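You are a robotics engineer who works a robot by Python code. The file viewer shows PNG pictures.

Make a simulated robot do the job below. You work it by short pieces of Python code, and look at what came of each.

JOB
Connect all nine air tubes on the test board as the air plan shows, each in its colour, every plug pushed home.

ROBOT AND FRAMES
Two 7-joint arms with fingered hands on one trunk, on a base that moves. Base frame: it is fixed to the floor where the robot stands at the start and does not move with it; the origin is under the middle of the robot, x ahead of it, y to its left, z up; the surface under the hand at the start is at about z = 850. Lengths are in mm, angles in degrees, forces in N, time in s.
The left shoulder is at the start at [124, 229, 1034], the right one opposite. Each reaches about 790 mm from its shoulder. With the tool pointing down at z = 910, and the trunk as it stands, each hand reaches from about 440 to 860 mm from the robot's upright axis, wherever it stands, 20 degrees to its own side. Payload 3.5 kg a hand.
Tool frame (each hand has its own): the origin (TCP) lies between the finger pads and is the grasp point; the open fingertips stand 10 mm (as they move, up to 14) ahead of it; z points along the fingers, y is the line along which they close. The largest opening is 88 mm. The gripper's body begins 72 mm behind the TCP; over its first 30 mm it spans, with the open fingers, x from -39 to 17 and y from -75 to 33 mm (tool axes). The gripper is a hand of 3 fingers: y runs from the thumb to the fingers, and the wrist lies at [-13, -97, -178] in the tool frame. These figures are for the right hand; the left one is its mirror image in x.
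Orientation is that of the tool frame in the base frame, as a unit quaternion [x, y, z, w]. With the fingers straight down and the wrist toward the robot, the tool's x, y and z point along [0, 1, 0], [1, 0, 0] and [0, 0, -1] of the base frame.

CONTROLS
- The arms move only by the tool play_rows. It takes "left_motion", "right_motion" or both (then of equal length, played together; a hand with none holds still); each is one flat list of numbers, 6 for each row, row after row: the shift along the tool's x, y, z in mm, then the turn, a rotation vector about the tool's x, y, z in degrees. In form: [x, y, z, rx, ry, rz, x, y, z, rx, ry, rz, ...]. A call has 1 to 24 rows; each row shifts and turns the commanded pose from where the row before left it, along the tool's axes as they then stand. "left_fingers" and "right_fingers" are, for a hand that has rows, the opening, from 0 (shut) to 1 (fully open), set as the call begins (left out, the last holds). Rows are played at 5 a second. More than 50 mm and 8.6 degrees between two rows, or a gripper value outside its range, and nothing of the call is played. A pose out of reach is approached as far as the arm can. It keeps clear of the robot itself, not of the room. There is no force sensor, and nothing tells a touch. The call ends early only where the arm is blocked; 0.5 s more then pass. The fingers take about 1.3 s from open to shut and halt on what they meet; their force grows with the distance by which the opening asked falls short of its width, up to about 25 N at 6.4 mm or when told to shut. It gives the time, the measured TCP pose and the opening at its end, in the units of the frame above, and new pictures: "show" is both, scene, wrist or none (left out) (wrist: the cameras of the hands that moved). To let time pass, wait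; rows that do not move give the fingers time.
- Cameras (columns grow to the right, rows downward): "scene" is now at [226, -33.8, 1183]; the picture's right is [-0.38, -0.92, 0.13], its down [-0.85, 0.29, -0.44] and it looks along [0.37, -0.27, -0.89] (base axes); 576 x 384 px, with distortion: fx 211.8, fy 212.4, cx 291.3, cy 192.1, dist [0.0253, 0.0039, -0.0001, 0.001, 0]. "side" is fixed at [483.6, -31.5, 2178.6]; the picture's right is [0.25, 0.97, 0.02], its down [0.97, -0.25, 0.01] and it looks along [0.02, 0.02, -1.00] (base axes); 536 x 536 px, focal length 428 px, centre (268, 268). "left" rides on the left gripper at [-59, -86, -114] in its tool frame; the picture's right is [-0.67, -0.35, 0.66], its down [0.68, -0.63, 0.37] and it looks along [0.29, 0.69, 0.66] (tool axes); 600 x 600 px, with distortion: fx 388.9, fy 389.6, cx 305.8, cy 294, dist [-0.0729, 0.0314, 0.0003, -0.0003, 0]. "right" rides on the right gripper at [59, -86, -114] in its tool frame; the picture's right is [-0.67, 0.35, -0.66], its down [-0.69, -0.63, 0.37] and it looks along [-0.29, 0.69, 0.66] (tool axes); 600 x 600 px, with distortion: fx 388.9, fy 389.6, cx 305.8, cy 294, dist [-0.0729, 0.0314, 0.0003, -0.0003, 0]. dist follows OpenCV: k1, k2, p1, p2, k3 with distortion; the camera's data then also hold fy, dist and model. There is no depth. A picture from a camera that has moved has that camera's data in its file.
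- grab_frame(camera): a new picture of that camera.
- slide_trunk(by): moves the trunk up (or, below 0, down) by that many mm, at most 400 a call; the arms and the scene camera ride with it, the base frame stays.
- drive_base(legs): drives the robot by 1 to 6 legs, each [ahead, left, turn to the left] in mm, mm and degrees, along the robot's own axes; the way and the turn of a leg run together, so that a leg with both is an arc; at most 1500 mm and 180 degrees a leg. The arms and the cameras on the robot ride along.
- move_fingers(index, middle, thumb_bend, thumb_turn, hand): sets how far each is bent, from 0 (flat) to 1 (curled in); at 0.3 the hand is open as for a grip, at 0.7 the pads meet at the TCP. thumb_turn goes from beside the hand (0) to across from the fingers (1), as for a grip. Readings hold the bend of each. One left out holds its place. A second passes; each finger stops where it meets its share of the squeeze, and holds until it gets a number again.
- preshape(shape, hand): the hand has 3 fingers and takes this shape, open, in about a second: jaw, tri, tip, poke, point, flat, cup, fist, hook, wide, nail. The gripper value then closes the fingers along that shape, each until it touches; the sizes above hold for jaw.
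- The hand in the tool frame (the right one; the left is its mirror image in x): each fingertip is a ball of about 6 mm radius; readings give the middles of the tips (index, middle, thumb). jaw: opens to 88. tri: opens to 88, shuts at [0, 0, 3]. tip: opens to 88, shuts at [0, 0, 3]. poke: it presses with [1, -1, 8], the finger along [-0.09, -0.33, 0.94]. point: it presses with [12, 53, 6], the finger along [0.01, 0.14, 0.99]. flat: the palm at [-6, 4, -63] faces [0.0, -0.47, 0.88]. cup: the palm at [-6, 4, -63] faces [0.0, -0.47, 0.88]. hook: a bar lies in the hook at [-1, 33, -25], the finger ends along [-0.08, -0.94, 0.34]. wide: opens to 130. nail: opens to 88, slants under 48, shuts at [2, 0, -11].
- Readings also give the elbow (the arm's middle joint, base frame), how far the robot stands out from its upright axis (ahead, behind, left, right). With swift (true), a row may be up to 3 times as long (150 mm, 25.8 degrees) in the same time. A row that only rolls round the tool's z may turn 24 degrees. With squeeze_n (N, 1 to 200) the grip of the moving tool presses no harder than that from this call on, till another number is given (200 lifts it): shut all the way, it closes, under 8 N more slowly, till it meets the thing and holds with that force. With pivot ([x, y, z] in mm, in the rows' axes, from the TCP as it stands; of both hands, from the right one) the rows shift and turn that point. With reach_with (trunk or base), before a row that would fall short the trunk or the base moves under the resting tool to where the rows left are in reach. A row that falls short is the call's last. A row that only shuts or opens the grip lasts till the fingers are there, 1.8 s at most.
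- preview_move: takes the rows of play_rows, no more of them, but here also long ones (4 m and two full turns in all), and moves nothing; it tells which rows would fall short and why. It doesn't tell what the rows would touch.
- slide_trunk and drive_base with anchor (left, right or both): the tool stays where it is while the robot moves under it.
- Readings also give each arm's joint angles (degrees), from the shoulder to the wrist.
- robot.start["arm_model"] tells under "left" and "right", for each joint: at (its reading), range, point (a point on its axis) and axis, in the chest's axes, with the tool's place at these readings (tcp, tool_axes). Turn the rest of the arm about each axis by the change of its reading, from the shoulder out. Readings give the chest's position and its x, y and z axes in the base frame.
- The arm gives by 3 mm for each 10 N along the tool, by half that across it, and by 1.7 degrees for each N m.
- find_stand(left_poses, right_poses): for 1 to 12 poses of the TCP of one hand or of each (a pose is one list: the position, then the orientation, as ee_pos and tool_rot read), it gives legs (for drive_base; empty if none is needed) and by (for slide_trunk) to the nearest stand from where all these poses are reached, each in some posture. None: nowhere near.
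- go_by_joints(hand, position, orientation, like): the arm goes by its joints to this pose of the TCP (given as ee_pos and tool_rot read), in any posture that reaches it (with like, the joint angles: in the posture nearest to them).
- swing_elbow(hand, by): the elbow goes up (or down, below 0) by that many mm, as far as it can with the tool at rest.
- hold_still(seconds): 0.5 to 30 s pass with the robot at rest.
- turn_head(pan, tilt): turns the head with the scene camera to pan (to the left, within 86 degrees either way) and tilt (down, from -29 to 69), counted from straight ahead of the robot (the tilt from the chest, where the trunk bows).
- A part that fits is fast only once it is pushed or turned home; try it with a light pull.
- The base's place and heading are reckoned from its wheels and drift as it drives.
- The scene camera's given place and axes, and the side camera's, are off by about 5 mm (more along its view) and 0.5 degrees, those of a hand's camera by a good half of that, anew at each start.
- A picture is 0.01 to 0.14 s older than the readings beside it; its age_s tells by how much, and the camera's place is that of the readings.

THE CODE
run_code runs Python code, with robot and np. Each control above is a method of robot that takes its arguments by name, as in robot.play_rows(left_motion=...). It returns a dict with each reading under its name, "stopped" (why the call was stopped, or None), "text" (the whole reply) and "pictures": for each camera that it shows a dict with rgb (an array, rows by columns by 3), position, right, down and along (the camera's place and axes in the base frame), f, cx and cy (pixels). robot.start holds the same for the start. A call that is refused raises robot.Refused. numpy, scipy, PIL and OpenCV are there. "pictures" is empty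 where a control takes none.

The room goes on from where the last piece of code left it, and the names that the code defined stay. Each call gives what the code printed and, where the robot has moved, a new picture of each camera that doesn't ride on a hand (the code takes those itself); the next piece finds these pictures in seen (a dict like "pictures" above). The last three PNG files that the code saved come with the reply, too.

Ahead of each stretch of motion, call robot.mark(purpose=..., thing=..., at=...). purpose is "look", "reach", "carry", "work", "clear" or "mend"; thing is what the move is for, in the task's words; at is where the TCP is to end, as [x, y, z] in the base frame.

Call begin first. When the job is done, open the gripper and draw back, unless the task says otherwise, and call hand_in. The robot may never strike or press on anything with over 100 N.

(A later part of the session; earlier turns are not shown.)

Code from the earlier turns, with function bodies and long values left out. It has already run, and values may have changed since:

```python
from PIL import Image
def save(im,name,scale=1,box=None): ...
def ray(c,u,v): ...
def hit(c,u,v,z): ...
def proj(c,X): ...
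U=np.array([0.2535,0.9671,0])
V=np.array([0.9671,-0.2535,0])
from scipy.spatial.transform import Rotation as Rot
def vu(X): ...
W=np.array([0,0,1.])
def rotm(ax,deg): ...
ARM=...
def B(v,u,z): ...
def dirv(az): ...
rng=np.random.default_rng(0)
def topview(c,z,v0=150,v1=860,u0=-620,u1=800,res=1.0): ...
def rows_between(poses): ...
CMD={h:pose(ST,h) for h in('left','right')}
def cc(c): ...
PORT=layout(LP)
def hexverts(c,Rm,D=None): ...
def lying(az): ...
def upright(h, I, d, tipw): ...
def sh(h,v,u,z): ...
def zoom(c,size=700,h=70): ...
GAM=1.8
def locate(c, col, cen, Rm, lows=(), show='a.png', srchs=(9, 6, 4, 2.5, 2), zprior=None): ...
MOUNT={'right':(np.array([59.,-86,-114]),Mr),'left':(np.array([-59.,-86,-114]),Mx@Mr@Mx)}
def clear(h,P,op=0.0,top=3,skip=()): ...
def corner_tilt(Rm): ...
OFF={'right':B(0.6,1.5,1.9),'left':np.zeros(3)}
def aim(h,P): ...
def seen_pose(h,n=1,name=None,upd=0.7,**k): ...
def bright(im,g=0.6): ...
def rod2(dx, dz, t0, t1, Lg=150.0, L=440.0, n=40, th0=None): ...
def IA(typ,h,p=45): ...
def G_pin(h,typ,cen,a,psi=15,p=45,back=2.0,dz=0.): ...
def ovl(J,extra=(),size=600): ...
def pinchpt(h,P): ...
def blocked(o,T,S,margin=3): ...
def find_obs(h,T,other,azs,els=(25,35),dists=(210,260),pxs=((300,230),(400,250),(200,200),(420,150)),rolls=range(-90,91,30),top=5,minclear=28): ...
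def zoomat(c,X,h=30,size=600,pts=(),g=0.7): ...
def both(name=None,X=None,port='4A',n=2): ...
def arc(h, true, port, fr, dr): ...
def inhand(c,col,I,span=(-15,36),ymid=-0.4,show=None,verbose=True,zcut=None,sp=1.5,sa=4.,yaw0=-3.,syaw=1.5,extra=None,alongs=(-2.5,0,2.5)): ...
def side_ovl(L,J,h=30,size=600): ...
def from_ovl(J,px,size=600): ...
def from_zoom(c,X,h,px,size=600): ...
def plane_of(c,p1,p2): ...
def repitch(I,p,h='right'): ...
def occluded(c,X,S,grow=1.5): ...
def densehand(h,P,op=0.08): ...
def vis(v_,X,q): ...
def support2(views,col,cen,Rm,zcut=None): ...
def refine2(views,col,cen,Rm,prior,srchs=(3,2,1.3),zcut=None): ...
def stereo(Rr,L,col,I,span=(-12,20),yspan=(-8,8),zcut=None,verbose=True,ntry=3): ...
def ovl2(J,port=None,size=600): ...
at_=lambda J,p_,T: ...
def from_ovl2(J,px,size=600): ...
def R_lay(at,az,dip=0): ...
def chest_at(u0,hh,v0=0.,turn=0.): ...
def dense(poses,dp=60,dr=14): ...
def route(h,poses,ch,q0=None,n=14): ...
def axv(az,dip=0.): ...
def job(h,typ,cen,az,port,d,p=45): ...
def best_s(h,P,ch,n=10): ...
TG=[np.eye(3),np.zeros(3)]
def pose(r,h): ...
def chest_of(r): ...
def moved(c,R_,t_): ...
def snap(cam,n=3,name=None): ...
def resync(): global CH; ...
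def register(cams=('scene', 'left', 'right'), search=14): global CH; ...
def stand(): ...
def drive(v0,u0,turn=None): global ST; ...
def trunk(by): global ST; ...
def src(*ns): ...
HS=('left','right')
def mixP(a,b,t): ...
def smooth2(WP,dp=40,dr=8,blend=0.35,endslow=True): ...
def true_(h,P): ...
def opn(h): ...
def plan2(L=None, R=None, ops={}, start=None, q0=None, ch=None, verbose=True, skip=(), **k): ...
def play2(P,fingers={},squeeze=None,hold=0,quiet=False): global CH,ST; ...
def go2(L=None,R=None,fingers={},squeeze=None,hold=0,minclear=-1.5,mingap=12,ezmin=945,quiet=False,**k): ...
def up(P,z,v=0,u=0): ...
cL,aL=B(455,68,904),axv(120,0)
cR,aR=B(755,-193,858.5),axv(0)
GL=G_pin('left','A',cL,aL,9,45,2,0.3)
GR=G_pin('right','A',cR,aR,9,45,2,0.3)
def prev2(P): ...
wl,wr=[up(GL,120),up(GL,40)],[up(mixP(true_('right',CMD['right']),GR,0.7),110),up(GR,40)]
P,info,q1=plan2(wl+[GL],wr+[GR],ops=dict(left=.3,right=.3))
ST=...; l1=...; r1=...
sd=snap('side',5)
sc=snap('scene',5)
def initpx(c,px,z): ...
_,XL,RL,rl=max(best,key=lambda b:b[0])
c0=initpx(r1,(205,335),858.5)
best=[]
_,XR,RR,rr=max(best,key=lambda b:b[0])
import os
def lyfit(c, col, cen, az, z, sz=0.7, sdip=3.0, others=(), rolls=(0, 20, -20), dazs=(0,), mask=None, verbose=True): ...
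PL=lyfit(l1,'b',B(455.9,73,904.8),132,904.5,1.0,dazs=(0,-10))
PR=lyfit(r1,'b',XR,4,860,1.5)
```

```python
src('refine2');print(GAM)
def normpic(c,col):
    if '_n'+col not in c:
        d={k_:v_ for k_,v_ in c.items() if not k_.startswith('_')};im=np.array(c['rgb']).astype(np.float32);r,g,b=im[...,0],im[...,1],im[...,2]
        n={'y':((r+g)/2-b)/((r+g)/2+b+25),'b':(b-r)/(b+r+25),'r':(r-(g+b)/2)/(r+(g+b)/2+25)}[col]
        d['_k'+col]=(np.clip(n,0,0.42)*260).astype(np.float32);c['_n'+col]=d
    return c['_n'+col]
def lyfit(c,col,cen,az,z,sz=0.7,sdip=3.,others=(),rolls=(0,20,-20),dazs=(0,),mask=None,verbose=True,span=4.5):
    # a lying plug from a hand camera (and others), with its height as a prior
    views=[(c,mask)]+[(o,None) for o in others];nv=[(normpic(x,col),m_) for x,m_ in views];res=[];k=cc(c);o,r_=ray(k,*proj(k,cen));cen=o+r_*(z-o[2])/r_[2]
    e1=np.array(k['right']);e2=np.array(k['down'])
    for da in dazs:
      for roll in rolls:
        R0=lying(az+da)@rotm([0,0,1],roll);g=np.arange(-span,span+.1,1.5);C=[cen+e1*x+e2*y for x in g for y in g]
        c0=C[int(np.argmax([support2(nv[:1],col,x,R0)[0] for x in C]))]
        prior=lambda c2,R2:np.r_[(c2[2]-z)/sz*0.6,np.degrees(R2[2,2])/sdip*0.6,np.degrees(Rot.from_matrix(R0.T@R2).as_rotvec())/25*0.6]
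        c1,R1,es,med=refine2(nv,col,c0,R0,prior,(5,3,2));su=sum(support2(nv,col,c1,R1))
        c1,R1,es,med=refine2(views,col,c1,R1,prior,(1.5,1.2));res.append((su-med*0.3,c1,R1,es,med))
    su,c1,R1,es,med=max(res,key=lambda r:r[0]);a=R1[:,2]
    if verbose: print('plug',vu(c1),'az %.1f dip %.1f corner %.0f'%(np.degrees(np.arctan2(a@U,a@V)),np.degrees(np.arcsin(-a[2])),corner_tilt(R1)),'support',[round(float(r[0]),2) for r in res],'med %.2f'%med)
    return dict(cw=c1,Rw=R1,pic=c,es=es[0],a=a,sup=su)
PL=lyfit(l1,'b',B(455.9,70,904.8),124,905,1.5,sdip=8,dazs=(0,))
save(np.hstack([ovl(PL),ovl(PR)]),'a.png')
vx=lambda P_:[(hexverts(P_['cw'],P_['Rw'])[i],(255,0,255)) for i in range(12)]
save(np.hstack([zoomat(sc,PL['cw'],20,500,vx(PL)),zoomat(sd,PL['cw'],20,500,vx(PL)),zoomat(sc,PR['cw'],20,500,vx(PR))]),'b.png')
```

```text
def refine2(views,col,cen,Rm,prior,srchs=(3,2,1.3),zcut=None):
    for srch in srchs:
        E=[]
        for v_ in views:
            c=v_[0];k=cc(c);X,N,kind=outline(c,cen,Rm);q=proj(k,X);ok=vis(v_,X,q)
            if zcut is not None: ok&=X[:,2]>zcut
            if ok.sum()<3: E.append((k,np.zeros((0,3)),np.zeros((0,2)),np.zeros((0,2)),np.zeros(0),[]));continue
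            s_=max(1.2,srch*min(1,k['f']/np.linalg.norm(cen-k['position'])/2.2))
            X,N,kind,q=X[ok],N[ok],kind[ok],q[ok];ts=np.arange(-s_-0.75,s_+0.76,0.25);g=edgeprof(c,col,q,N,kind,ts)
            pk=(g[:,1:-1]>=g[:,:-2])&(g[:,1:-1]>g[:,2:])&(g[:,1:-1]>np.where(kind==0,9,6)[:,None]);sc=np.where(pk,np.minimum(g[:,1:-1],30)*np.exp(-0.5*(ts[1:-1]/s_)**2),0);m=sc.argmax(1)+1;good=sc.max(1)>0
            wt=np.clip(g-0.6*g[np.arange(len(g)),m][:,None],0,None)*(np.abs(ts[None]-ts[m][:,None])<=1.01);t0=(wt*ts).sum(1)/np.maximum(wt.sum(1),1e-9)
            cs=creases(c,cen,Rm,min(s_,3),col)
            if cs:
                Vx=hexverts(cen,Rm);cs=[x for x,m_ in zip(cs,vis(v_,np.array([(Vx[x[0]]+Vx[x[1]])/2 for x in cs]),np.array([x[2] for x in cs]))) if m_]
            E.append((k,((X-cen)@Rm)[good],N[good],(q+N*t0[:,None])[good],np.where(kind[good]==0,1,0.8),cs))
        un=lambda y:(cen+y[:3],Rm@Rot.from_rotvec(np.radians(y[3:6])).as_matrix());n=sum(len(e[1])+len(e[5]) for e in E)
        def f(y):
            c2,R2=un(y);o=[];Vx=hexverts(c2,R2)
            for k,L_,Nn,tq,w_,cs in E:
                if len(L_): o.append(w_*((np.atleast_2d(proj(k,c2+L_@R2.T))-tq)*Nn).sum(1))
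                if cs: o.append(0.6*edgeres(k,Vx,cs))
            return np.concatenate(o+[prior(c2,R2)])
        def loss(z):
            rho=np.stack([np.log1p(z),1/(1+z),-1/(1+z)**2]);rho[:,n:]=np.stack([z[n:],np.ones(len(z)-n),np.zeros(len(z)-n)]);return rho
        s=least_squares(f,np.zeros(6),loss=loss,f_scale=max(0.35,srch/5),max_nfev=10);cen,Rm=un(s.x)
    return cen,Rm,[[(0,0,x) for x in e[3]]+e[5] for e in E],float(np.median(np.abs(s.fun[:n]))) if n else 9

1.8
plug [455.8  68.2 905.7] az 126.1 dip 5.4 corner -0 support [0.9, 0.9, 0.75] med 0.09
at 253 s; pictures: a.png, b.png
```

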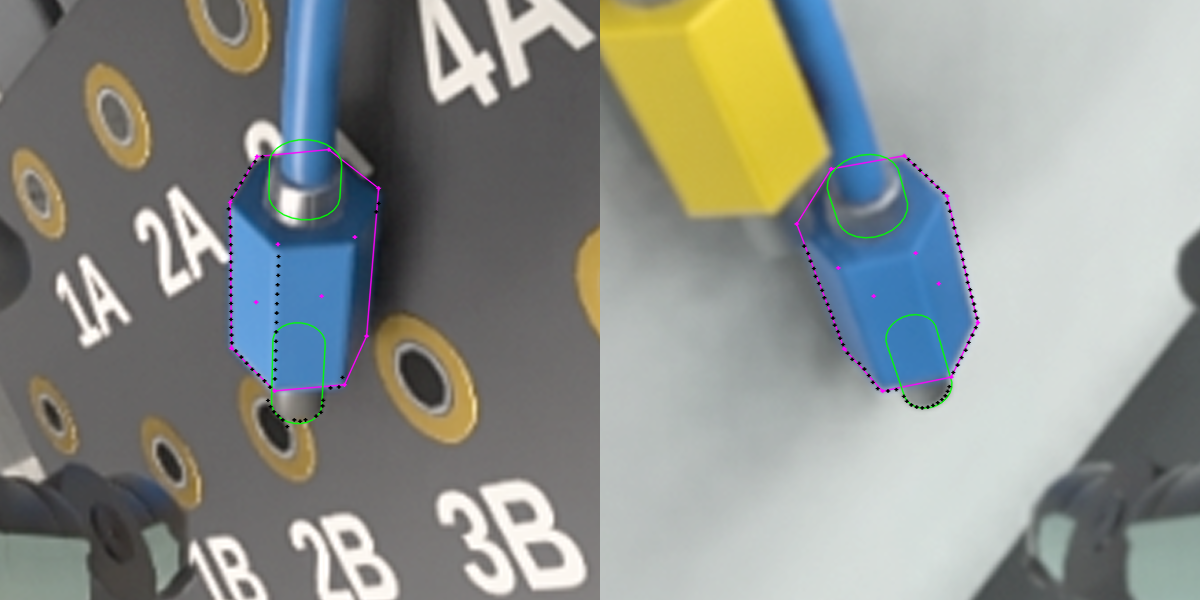

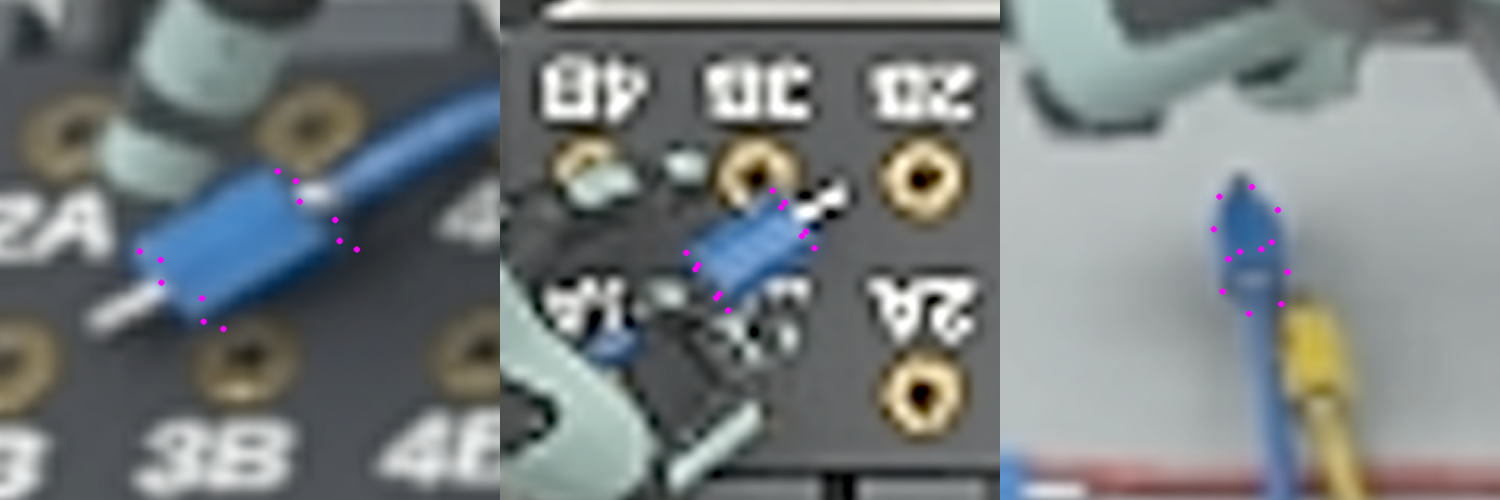

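```python
def az_of(a): return np.degrees(np.arctan2(a@U,a@V))
GL=G_pin('left','A',PL['cw'],PL['a'],14,45,2,-0.5)
cR=PR['cw']-W*0.8+dirv(45)*1.2
GR=G_pin('right','A',cR,PR['a'],-9,45,2,0)
for h,G in(('left',GL),('right',GR)): print(h,vu(G[0]),clear(h,G,0.27,4))
go2([up(GL,14),GL],[up(GR,14),GR],fingers=dict(left=.28,right=.28),minclear=-2.5,dp=20)
l2=seen_pose('left',2);r2=seen_pose('right',2)
def tipsworld(c): return c['tool'][0]+np.array(c['tips'])@c['tool'][1].T
PL2=lyfit(l2,'b',PL['cw'],az_of(PL['a']),PL['cw'][2],1.5,sdip=8,mask='own',others=(l1,),rolls=(corner_tilt(PL['Rw']),),span=1.5)
PR2=lyfit(r2,'b',PR['cw'],az_of(PR['a']),861,3,sdip=8,mask='own',rolls=(-13,13),span=3)
for h,P_,c in(('left',PL2,l2),('right',PR2,r2)):
    tp,tR=c['tool'];print(h,'plug in tool',(tR.T@(P_['cw']-tp)).round(1),'tips',np.array(c['tips'])[[0,2]].tolist(),'tip z',tipsworld(c)[[0,2],2].round(1),'plug-pinch (v,u,z)',vu(P_['cw']-pinchpt(h,c['tool'])))
save(np.hstack([ovl(PL2),ovl(PR2)]),'a.png')
```

```text
left [458.5  65.9 907.5] [('index/manifold', -2.0), ('thumb/manifold', 8.0), ('middle/manifold', 26.0), ('index/coils', 26.4)]
right [ 749.2 -194.6  863.4] [('thumb/table', 2.0), ('index/table', 7.0), ('camera/table', 25.5), ('middle/table', 28.5)]
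left vu [459.6  65.8 909.2] meas-cmd(vu) [1.1 0.1 2.9] rot [-0.5  0.3 -0.1] w 21.4 q [ 107   39 -105   87  114 -115  110] elbow [ 276.6  120.3 1199.8] t 255.4 stopped: None
right vu [ 750.  -195.5  862.8] meas-cmd(vu) [1.4 0.3 1.6] rot [-0.2 -0.2  0.3] w 23.1 q [ 69  31 -46  46 105 -38 -80] elbow [ 404.9 -471.2 1024.9] t 255.4 stopped: None
fix by 3A 4B [-1.1 -0.4  0.4] [-0.01  0.03 -0.05] rms px 0.09
true [459.5  65.4 910.2] true-cmd [ 0.9 -0.3  3.9]
true [ 749.1 -194.1  865.5] true-cmd [0.4 1.6 4.3]
plug [455.8  67.9 906. ] az 125.9 dip 5.7 corner -0 support [1.79] med 0.11
plug [ 753. -195.  861.] az 0.5 dip 2.7 corner -7 support [0.56, 0.55] med 0.06
left plug in tool [ 0.3 -0.6  6.1] tips [[0.7, 17.9, 3.8], [0.1, -19.0, 3.4]] tip z [903.6 912.1] plug-pinch (v,u,z) [-2.   1.8 -2. ]
right plug in tool [-0.1 -1.9  5.8] tips [[0.1, 18.1, 3.9], [-0.2, -19.4, 2.9]] tip z [865.5 860.4] plug-pinch (v,u,z) [ 2.4 -1.  -2.1]
at 255 s; pictures: scene, side, a.png
```

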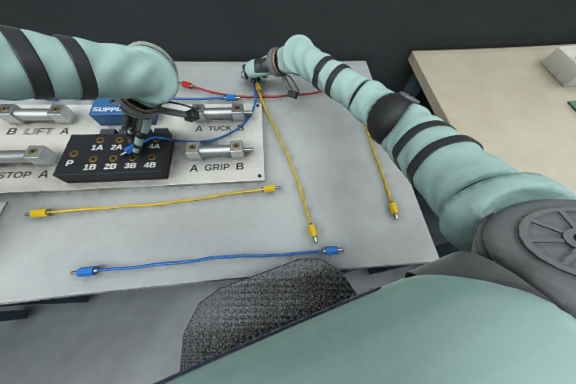

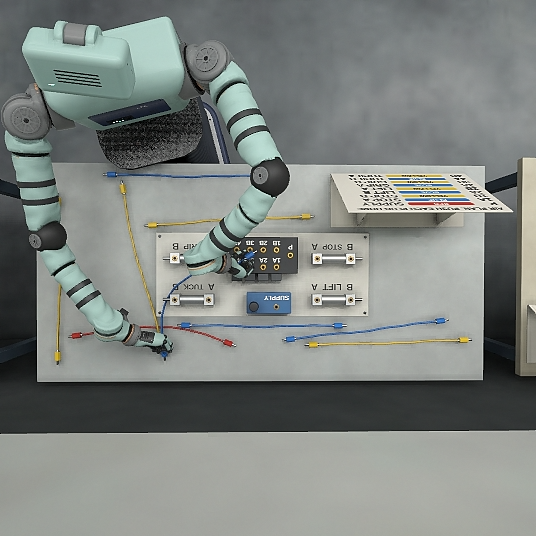

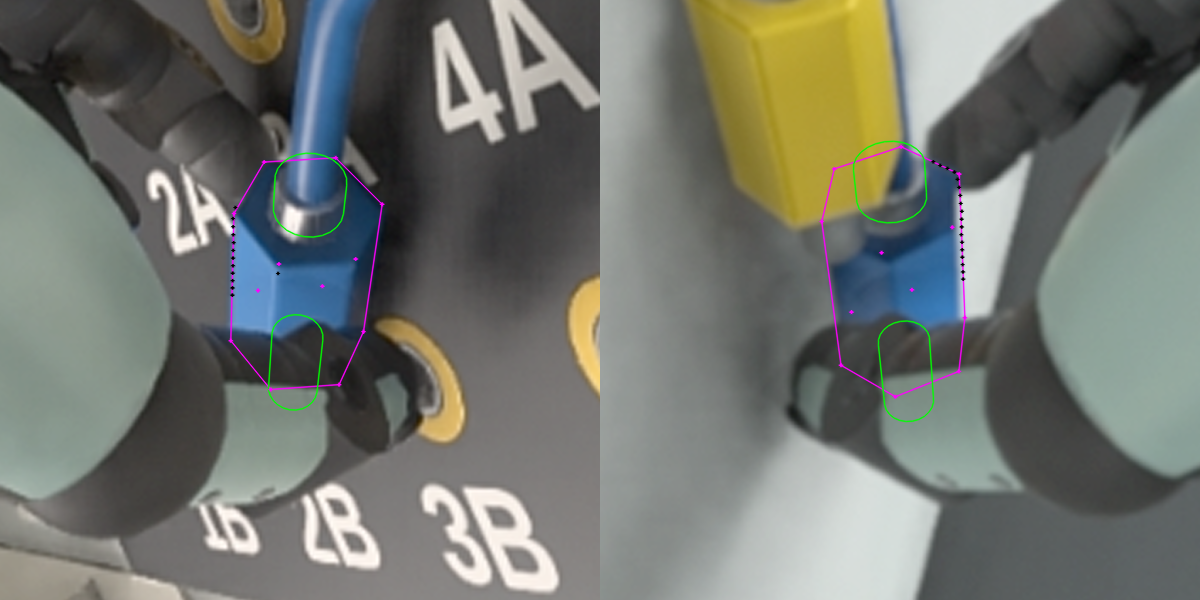

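```python
def rel(h,v=0,u=0,z=0): return true_(h,sh(h,v,u,z))
def rows2(L=None,R=None,**k):
    P={h:[true_(h,CMD[h])]+list(w) for h,w in(('left',L),('right',R)) if w};n=max(len(p_) for p_ in P.values())
    return play2({h:p_+[p_[-1]]*(n-len(p_)) for h,p_ in P.items()},**k)
rows2([rel('left',-0.5,0,-2.3)],[rel('right',0.3,-0.8,-2.3)])
rows2([rel('left')],[rel('right')],fingers=dict(left=0,right=0),squeeze=25)
l3=seen_pose('left',2,upd=0);r3=seen_pose('right',2,upd=0)
def asI(P_,c):
    tp,tR=c['tool'];c_=tR.T@(P_['cw']-tp);R_=tR.T@P_['Rw'];return dict(c=c_,R=R_,a=R_[:,2],tip=c_+26.55*R_[:,2])
for h,c in(('left',l3),('right',r3)): print(h,np.array(c['tips'])[[0,2]].tolist(),tipsworld(c)[[0,2],2].round(1))
save(np.hstack([bright(zoom(l3,650,75)),bright(zoom(r3,650,75))]),'a.png')
```

```text
left vu [459.3  66.2 909. ] meas-cmd(vu) [1.3 0.5 5. ] rot [-0.6  0.2 -0.4] w 23.2 q [ 107   39 -105   87  114 -115  110] elbow [ 279.   119.8 1199.5] t 256.0 stopped: None
right vu [ 749.2 -195.   862.9] meas-cmd(vu) [0.3 1.6 4. ] rot [-0.2 -0.2  0.3] w 23.0 q [ 69  31 -45  45 106 -38 -81] elbow [ 404.1 -473.  1022.9] t 256.0 stopped: None
left vu [461.2  68.1 908.6] meas-cmd(vu) [3.1 2.4 4.6] rot [-0.6  0.2 -0.1] w 7.2 q [ 107   39 -105   87  114 -115  110] elbow [ 275.7  121.9 1199.6] t 257.5 stopped: None
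right vu [ 749.5 -194.6  861.2] meas-cmd(vu) [0.6 2.  2.3] rot [-0.1 -0.2  0.4] w 10.8 q [ 69  31 -45  45 106 -38 -81] elbow [ 402.9 -470.1 1019.7] t 257.5 stopped: None
fix by 3A 3B 4B [-0.1 -0.8  1.3] [ 0.05 -0.02 -0.04] rms px 0.19
true [460.   66.1 908.9] true-cmd [1.9 0.4 4.9]
true [ 750.2 -194.1  862.7] true-cmd [1.2 2.4 3.8]
left [[-0.8, 11.8, 4.2], [0.2, -9.6, 2.6]] [902.5 909.3]
right [[-0.2, 9.8, 3.0], [0.2, -12.1, 1.9]] [862.2 859.2]
at 258 s; pictures: scene, side, a.png
```

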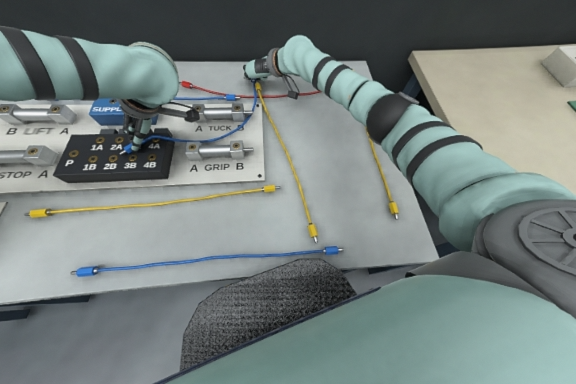

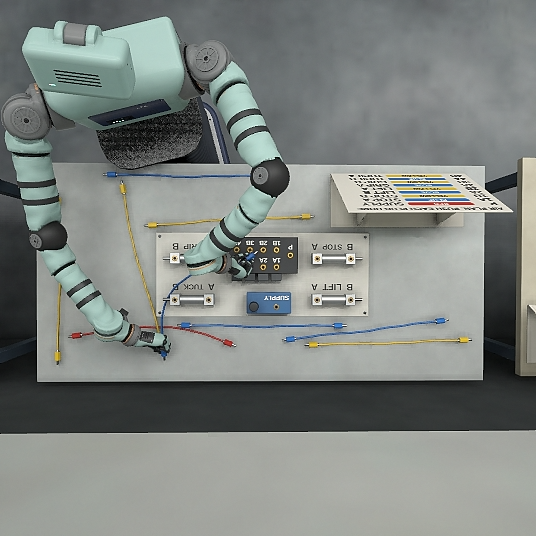

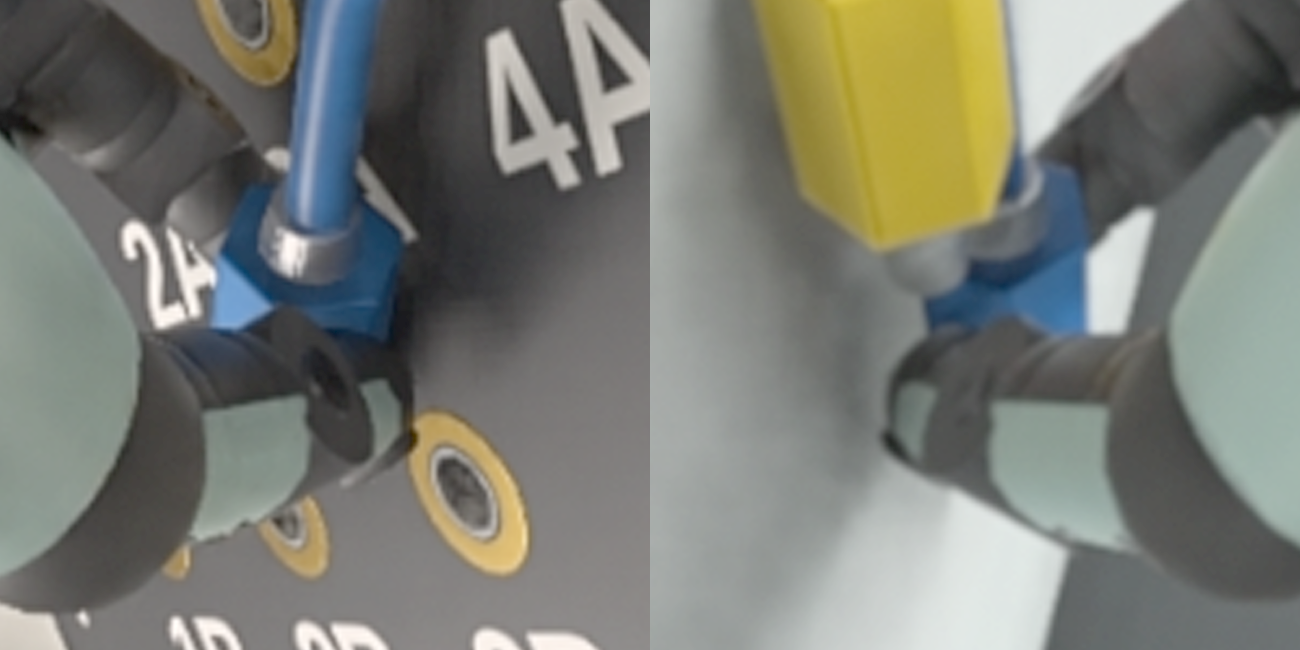

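```python
OFF['left']=B(0.3,0.2,1.8);OFF['right']=B(0.7,1.5,2.8)
def PA(h,v,u,z,az,dip,psi=0,p=45,typ='A'): return G_pin(h,typ,B(v,u,z),axv(az,dip),psi,p,2,0)
robot.mark(purpose='carry',thing='blue tube, off the piston rod and on to 4A and TUCK B',at=[float(x) for x in TG[0].T@(PORT['TUCKB']+W*30-TG[1])])
wl=[rel('left',0,0,14),PA('left',458,62,932,122,14,6)]
wr=[rel('right',0,0,32),PA('right',680,-275,895,-30,6,-3)]
P,info,_=plan2(wl,wr,dp=30,dr=6)
if prev2(P):
    go2(wl,wr,dp=30,dr=6)
    l4=seen_pose('left',1);r4=seen_pose('right',1);sd=snap('side',2);sc=snap('scene',2)
    save(np.hstack([bright(l4['rgb']),bright(r4['rgb'])]),'a.png');save(sc,'b.png',4,(90,30,350,210));save(topview(cc(sd),870,380,820,-420,220,0.7),'c.png')
    for h in HS: print(np.array(ST[h+'_fingertips'])[[0,2]].tolist())
```

```text
left {'err': np.float64(0.0), 'mg': 42, 'ez': 1198, 'card': 171, 'self': 177, 'clear': ('index/manifold', 4.5, 1), 'q': [108, 46, -102, 98, 105, -111, 117]}
   right {'err': np.float64(0.0), 'mg': 44, 'ez': 1028, 'card': 616, 'self': 193, 'clear': ('thumb/table', 15.4, 1), 'q': [64, 48, -53, 91, 46, -66, 23]}
   gap (163, 8)
   rows 8
every row is in reach
left vu [461.1  59.4 934.1] meas-cmd(vu) [ 1.6 -0.1  1.1] rot [-0.1  0.4  0.1] w 8.1 q [ 109   46 -104   99  106 -110  117] elbow [ 257.8  145.4 1222.2] t 260.4 stopped: None
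right vu [ 677.4 -272.5  896.7] meas-cmd(vu) [1.2 2.  2.1] rot [-0.3 -0.1 -0.1] w 10.2 q [ 64  49 -54  93  46 -66  24] elbow [ 388.4 -565.3 1039.7] t 260.4 stopped: None
fix by 3A 3B 4B [-0.7 -1.1  0.5] [-0.03 -0.03 -0.03] rms px 0.26
true [460.   58.8 934.6] true-cmd [ 0.4 -0.7  1.5]
true [ 677.3 -273.4  897.5] true-cmd [1.2 1.1 2.8]
[[-0.9, 12.4, 4.5], [-1.0, -10.4, 2.8]]
[[1.7, 10.2, 2.7], [0.2, -12.1, 1.9]]
at 262 s; pictures: scene, side, a.png, b.png, c.png
```

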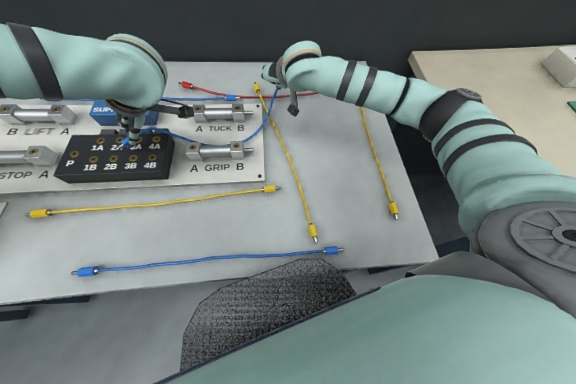

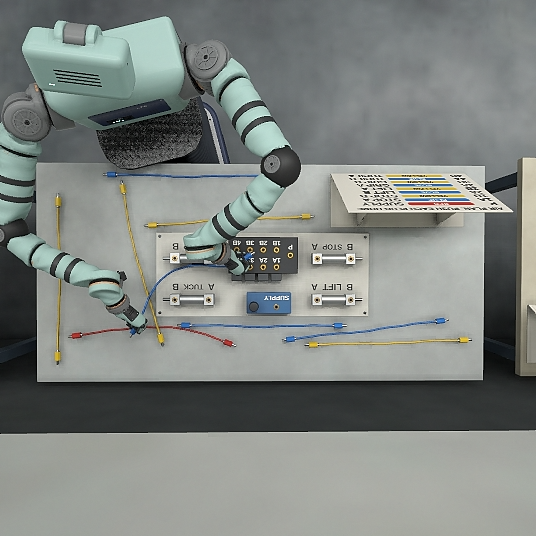

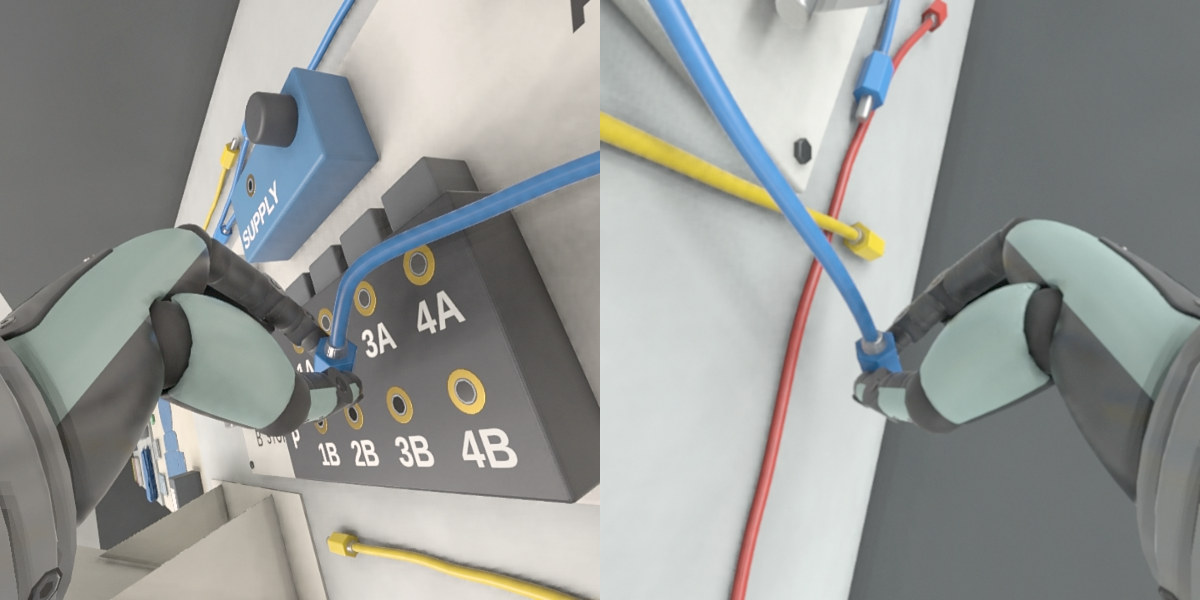

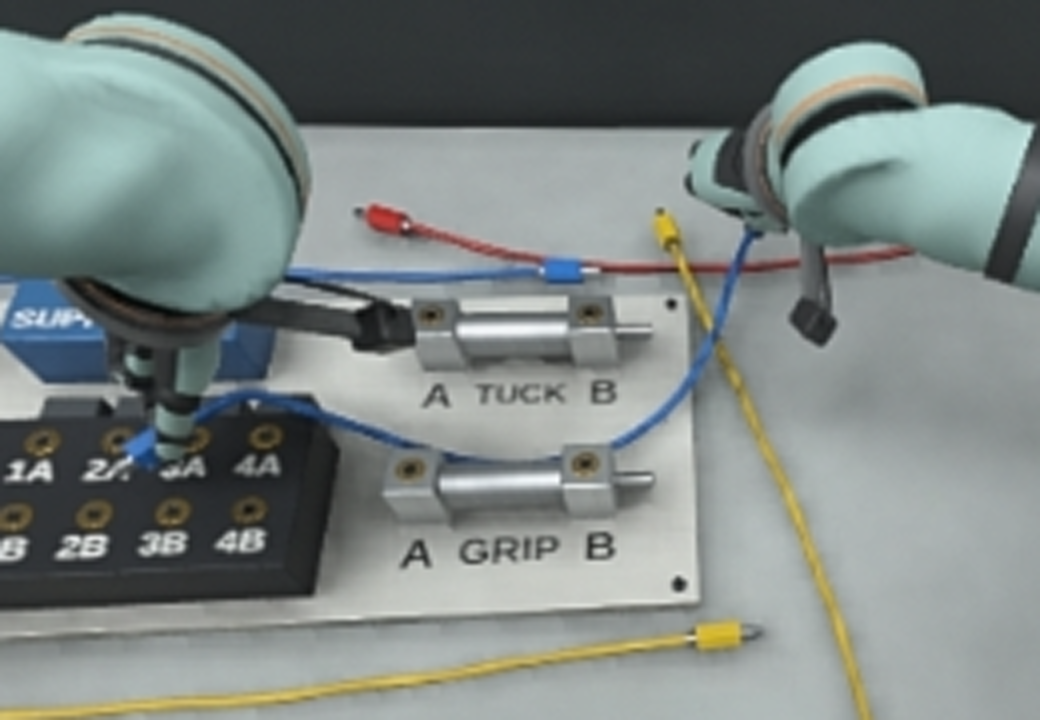

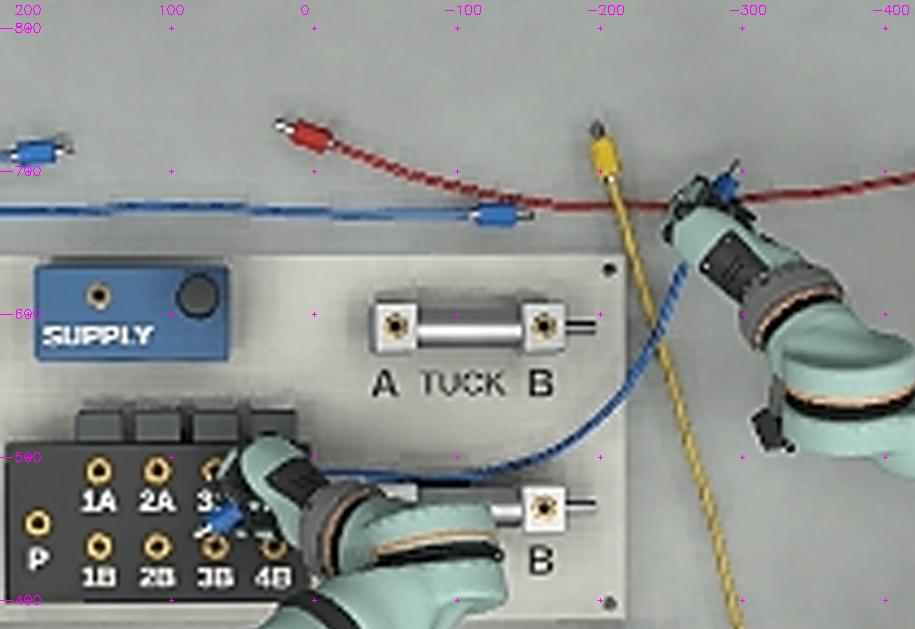

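```python
def simarch(path,dt=0.2,k=0.09,show=True):
    # path: (span, hand dip) per row
    th=-0.5*np.sin(np.linspace(0,2*np.pi,40));cr=0;out=[]
    for sp,dip in path:
        r_=rod2(sp,0,dip-cr,-(dip-cr),th0=th+rng.normal(0,0.01,40));th=r_['th'];M=(r_['M0']+r_['M1'])/2 if r_['M0']*r_['M1']>0 else r_['M0']
        cr+=k*abs(r_['M0'])*np.sign(sgM*r_['M0'])*dt;out.append((sp,dip,round(cr,1),round(r_['M0']),round(r_['M1']),round(r_['Fx']),round(r_['z'][19]),round(r_['z'].min())))
    if show:
        for o in out: print(o)
    return out
r_=rod2(460,0,10,-10,th0=-0.5*np.sin(np.linspace(0,2*np.pi,40)));print(r_['M0'],r_['M1'],r_['z'][19]);sgM=np.sign(r_['M0'])
for name,path in dict(a=[(420,10),(430,16),(440,24),(445,32),(440,40),(425,48),(400,56),(365,64),(325,72),(285,79),(245,86),(211,92)],
   b=[(420,10),(415,18),(405,26),(390,34),(370,42),(345,50),(320,58),(295,66),(270,74),(245,82),(225,88),(211,92)],
   c=[(420,10),(420,18),(420,26),(420,34),(420,42),(415,50),(405,58),(380,66),(345,74),(300,82),(255,88),(211,92)]).items():
    print(name);simarch(path)
```

```text
32.106780521011416 27.69099707911125 -44.470167649930445
a
(420, 10, np.float64(0.9), 48, 45, -675, -88, -88)
(430, 16, np.float64(1.7), 45, 44, -716, -75, -75)
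(440, 24, np.float64(2.4), 38, 42, -804, -55, -55)
(445, 32, np.float64(2.9), 28, 38, -961, -33, -33)
(440, 40, np.float64(3.0), 9, 30, -1268, -13, -13)
(425, 48, np.float64(3.3), 13, 14, -228, 91, 13)
(400, 56, np.float64(3.5), 11, 13, -224, 111, 14)
(365, 64, np.float64(3.6), 7, 10, -243, 133, 16)
(325, 72, np.float64(3.6), 2, 8, -255, 151, 17)
(285, 79, np.float64(3.6), -1, 6, -267, 166, 17)
(245, 86, np.float64(3.5), -4, 5, -274, 177, 18)
(211, 92, np.float64(3.4), -6, 4, -277, 183, 18)
b
(420, 10, np.float64(0.9), 48, 45, -675, -88, -88)
(415, 18, np.float64(1.8), 49, 50, -762, -85, -85)
(405, 26, np.float64(2.7), 50, 56, -852, -84, -84)
(390, 34, np.float64(3.6), 51, 62, -940, -84, -84)
(370, 42, np.float64(4.5), 52, 68, -1028, -86, -86)
(345, 50, np.float64(5.4), 52, 75, -1115, -89, -89)
(320, 58, np.float64(6.4), 52, 81, -1204, -90, -90)
(295, 66, np.float64(7.3), 50, 86, -1295, -89, -89)
(270, 74, np.float64(8.1), 47, 90, -1392, -87, -87)
(245, 82, np.float64(8.9), 42, 92, -1495, -85, -85)
(225, 88, np.float64(9.6), 39, 93, -1577, -83, -83)
(211, 92, np.float64(10.2), 37, 94, -1632, -82, -82)
c
(420, 10, np.float64(0.9), 48, 45, -675, -88, -88)
(420, 18, np.float64(1.7), 48, 48, -755, -81, -81)
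(420, 26, np.float64(2.5), 45, 50, -841, -72, -72)
(420, 34, np.float64(3.3), 40, 51, -940, -60, -60)
(420, 42, np.float64(3.8), 30, 48, -1076, -44, -44)
(415, 50, np.float64(3.9), 9, 38, -1330, -23, -23)
(405, 58, np.float64(4.3), 17, 17, -161, 105, 15)
(380, 66, np.float64(4.6), 16, 18, -153, 120, 16)
(345, 74, np.float64(4.8), 13, 16, -175, 139, 17)
(300, 82, np.float64(4.9), 7, 12, -207, 158, 18)
(255, 88, np.float64(4.9), 0, 8, -245, 173, 18)
(211, 92, np.float64(4.8), -8, 2, -291, 184, 18)
at 262 s; pictures: none, as the robot has not moved
```

```python
def camof(h,P):
    m,M=MOUNT[h];Rc=P[1]@M;c=dict(l4 if h=='left' else r4);c={k_:v_ for k_,v_ in c.items() if not k_.startswith('_')}
    c['position']=P[0]+P[1]@m;c['right'],c['down'],c['along']=Rc.T;c['tool']=P;return c
def sees(h,P,other,Po,X):
    c=camof(h,P);q=proj(cc(c),X);S=densehand(other,Po);S2=densehand(h,P);d=X-cc(c)['position']
    return q.round(),'occ',bool(occluded(c,np.atleast_2d(X),S)[0]),bool(occluded(c,np.atleast_2d(X),S2)[0]),'dist %.0f az %.0f dip %.0f'%(np.linalg.norm(d),az_of(d),np.degrees(np.arcsin(-d[2]/np.linalg.norm(d))))
def hover(h,port,d,z=10,I=None,p=45): return upright(h,I or IA('A',h,p),d,PORT[port]+W*z)
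for yaw in(0,13,20,28):
    HL=hover('left','4A',-62-yaw,p=48);HR=hover('right','TUCKB',118+yaw,p=48)
    print(yaw,'L sees',sees('left',HL,'right',HR,PORT['TUCKB']+W*5),'\n   R sees',sees('right',HR,'left',HL,PORT['4A']+W*5),clear('left',up(HL,-24),0.1,2),clear('right',up(HR,-24),0.1,2))
HL=hover('left','4A',-62-18,12,p=50);HR=hover('right','TUCKB',118+18,12,p=50)
wl=[PA('left',445,108,952,118,32),PA('left',436,131,962,116,56),PA('left',455,95,958,110,74),HL]
wr=[PA('right',652,-270,942,-50,32),PA('right',643,-257,962,-58,56),PA('right',620,-215,958,-52,74),HR]
P,info,_=plan2(wl,wr,dp=35,dr=7);prev2(P)
print([round(np.linalg.norm(pinchpt('left',a)-pinchpt('right',b))) for a,b in zip(P['left'],P['right'])])
```

```text
0 L sees (array([622., 322.]), 'occ', False, False, 'dist 318 az -44 dip 30') 
   R sees (array([-13., 315.]), 'occ', False, False, 'dist 316 az 99 dip 29') [('index/manifold', 9.1), ('thumb/manifold', 9.6)] [('index/tuck', 9.1), ('thumb/tuck', 9.6)]
13 L sees (array([558., 280.]), 'occ', False, False, 'dist 329 az -48 dip 29') 
   R sees (array([ 51., 273.]), 'occ', False, False, 'dist 328 az 103 dip 28') [('index/manifold', 9.1), ('thumb/manifold', 9.6)] [('index/tuck', 9.1), ('thumb/tuck', 9.6)]
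20 L sees (array([526., 262.]), 'occ', False, False, 'dist 334 az -50 dip 29') 
   R sees (array([ 83., 255.]), 'occ', False, False, 'dist 333 az 105 dip 28') [('index/manifold', 9.1), ('thumb/manifold', 9.6)] [('index/tuck', 9.1), ('thumb/tuck', 9.6)]
28 L sees (array([490., 245.]), 'occ', False, False, 'dist 339 az -52 dip 28') 
   R sees (array([119., 238.]), 'occ', False, False, 'dist 339 az 108 dip 27') [('index/manifold', 9.1), ('thumb/manifold', 9.6)] [('index/tuck', 9.1), ('thumb/tuck', 9.6)]
   left {'err': np.float64(0.0), 'mg': 25, 'ez': 1119, 'card': 80, 'self': 180, 'clear': ('index/manifold', 30.5, 1), 'q': [69, 74, -71, 103, 103, -19, 54]}
   right {'err': np.float64(0.0), 'mg': 46, 'ez': 999, 'card': 553, 'self': 192, 'clear': ('index/tuck', 35.1, 16), 'q': [62, 31, -26, 63, 118, -79, 28]}
   gap (162, 0)
   rows 16
every row is in reach
[401, 404, 409, 414, 420, 425, 429, 432, 434, 429, 410, 380, 346, 309, 269, 230, 210]
at 262 s; pictures: scene, side
```

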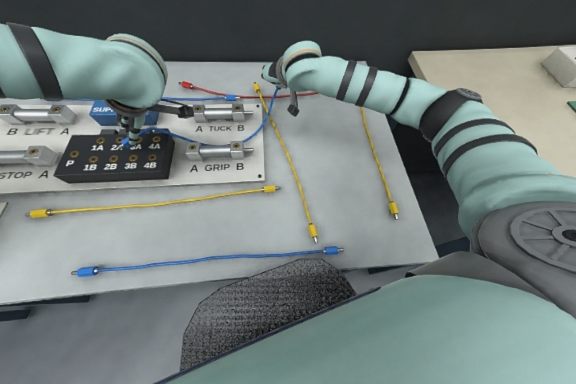

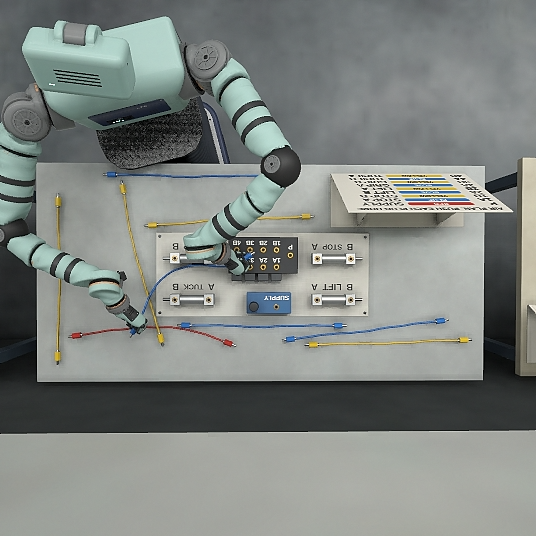

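```python
def own(c,col,I,span=(-10,24),yspan=(-8,8)):
    J=stereo(normpic2(c,col),None,col,I,span,yspan);J['pic']=c;return J
def normpic2(c,col): d=normpic(c,col);d['tool']=c['tool'];return d
JL=own(l4,'b',IA('A','left',45));JR=own(r4,'b',IA('A','right',45))
save(np.hstack([ovl(JL),ovl(JR)]),'a.png')
```

```text
in hand: pitch 53.7 yaw 0.0 along -1.2 out -1.1 tip [20.7 -0.4 16.9] support [0.78] med 0.20 [35] lean [-30.9  58.6]
in hand: pitch 60.2 yaw -8.0 along 2.1 out 0.3 tip [-24.1  -4.5  17.1] support [0.9] med 0.25 [35] lean [ 50.5 -38.1]
at 262 s; pictures: a.png
```

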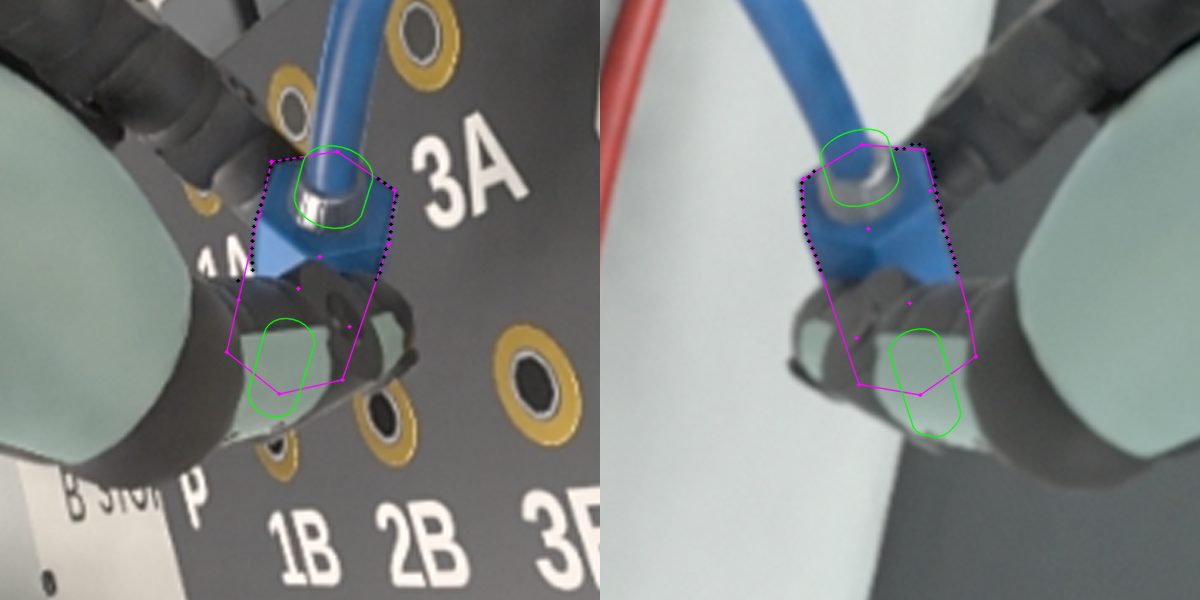

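```python
HL=hover('left','4A',-62-18,12,p=57);HR=hover('right','TUCKB',118+18,12,p=60)
wl=[PA('left',445,108,952,118,28,p=54),PA('left',436,131,962,116,55,p=56),PA('left',455,95,958,110,74,p=57),HL]
wr=[PA('right',652,-270,942,-50,26,p=58),PA('right',643,-257,962,-58,55,p=60),PA('right',620,-215,958,-52,74,p=60),HR]
P,info,_=plan2(wl,wr,dp=35,dr=7)
if prev2(P):
    go2(wl,wr,dp=35,dr=7)
    l5=seen_pose('left',2);r5=seen_pose('right',2)
    save(np.hstack([bright(l5['rgb']),bright(r5['rgb'])]),'a.png')
    save(np.hstack([zoomat(r5,PORT['4A']+W*22,45,700),zoomat(l5,PORT['TUCKB']+W*22,45,700)]),'b.png')
    for h in HS: print(np.array(ST[h+'_fingertips'])[[0,2]].tolist())
```

```text
left {'err': np.float64(0.0), 'mg': 25, 'ez': 1088, 'card': 71, 'self': 180, 'clear': ('index/manifold', 30.2, 1), 'q': [60, 71, -61, 101, 117, -19, 39]}
   right {'err': np.float64(0.0), 'mg': 40, 'ez': 988, 'card': 553, 'self': 184, 'clear': ('index/tuck', 35.2, 17), 'q': [61, 27, -21, 56, 124, -83, 25]}
   gap (162, 0)
   rows 17
every row is in reach
left vu [490.3  33.2 938.6] meas-cmd(vu) [0.6 0.7 1.1] rot [-0.3  0.1 -0. ] w 8.0 q [ 64  73 -67 102 121 -16  35] elbow [ 111.2  274.8 1106.1] t 266.3 stopped: None
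right vu [ 591.3 -156.2  937.7] meas-cmd(vu) [1.5 2.4 3.4] rot [-0.2 -0.3  0.1] w 10.7 q [ 62  31 -28  59 128 -78  24] elbow [ 389.1 -493.   994.3] t 266.3 stopped: None
fix by 3B 4B GRIPA TUCKA [-0.6 -1.7  0.2] [-0.03  0.05 -0.03] rms px 0.06
true [489.6  31.9 937.3] true-cmd [-0.  -0.5 -0.1]
fix by 4A 4B GRIPA GRIPB [-0.4 -1.7 -0.5] [-0.   -0.04  0.19] rms px 0.09
true [ 590.9 -158.   936.9] true-cmd [1.1 0.6 2.7]
[[-0.9, 12.4, 4.5], [-1.0, -10.4, 2.8]]
[[1.7, 10.2, 2.7], [0.2, -12.1, 1.9]]
at 266 s; pictures: scene, side, a.png, b.png
```

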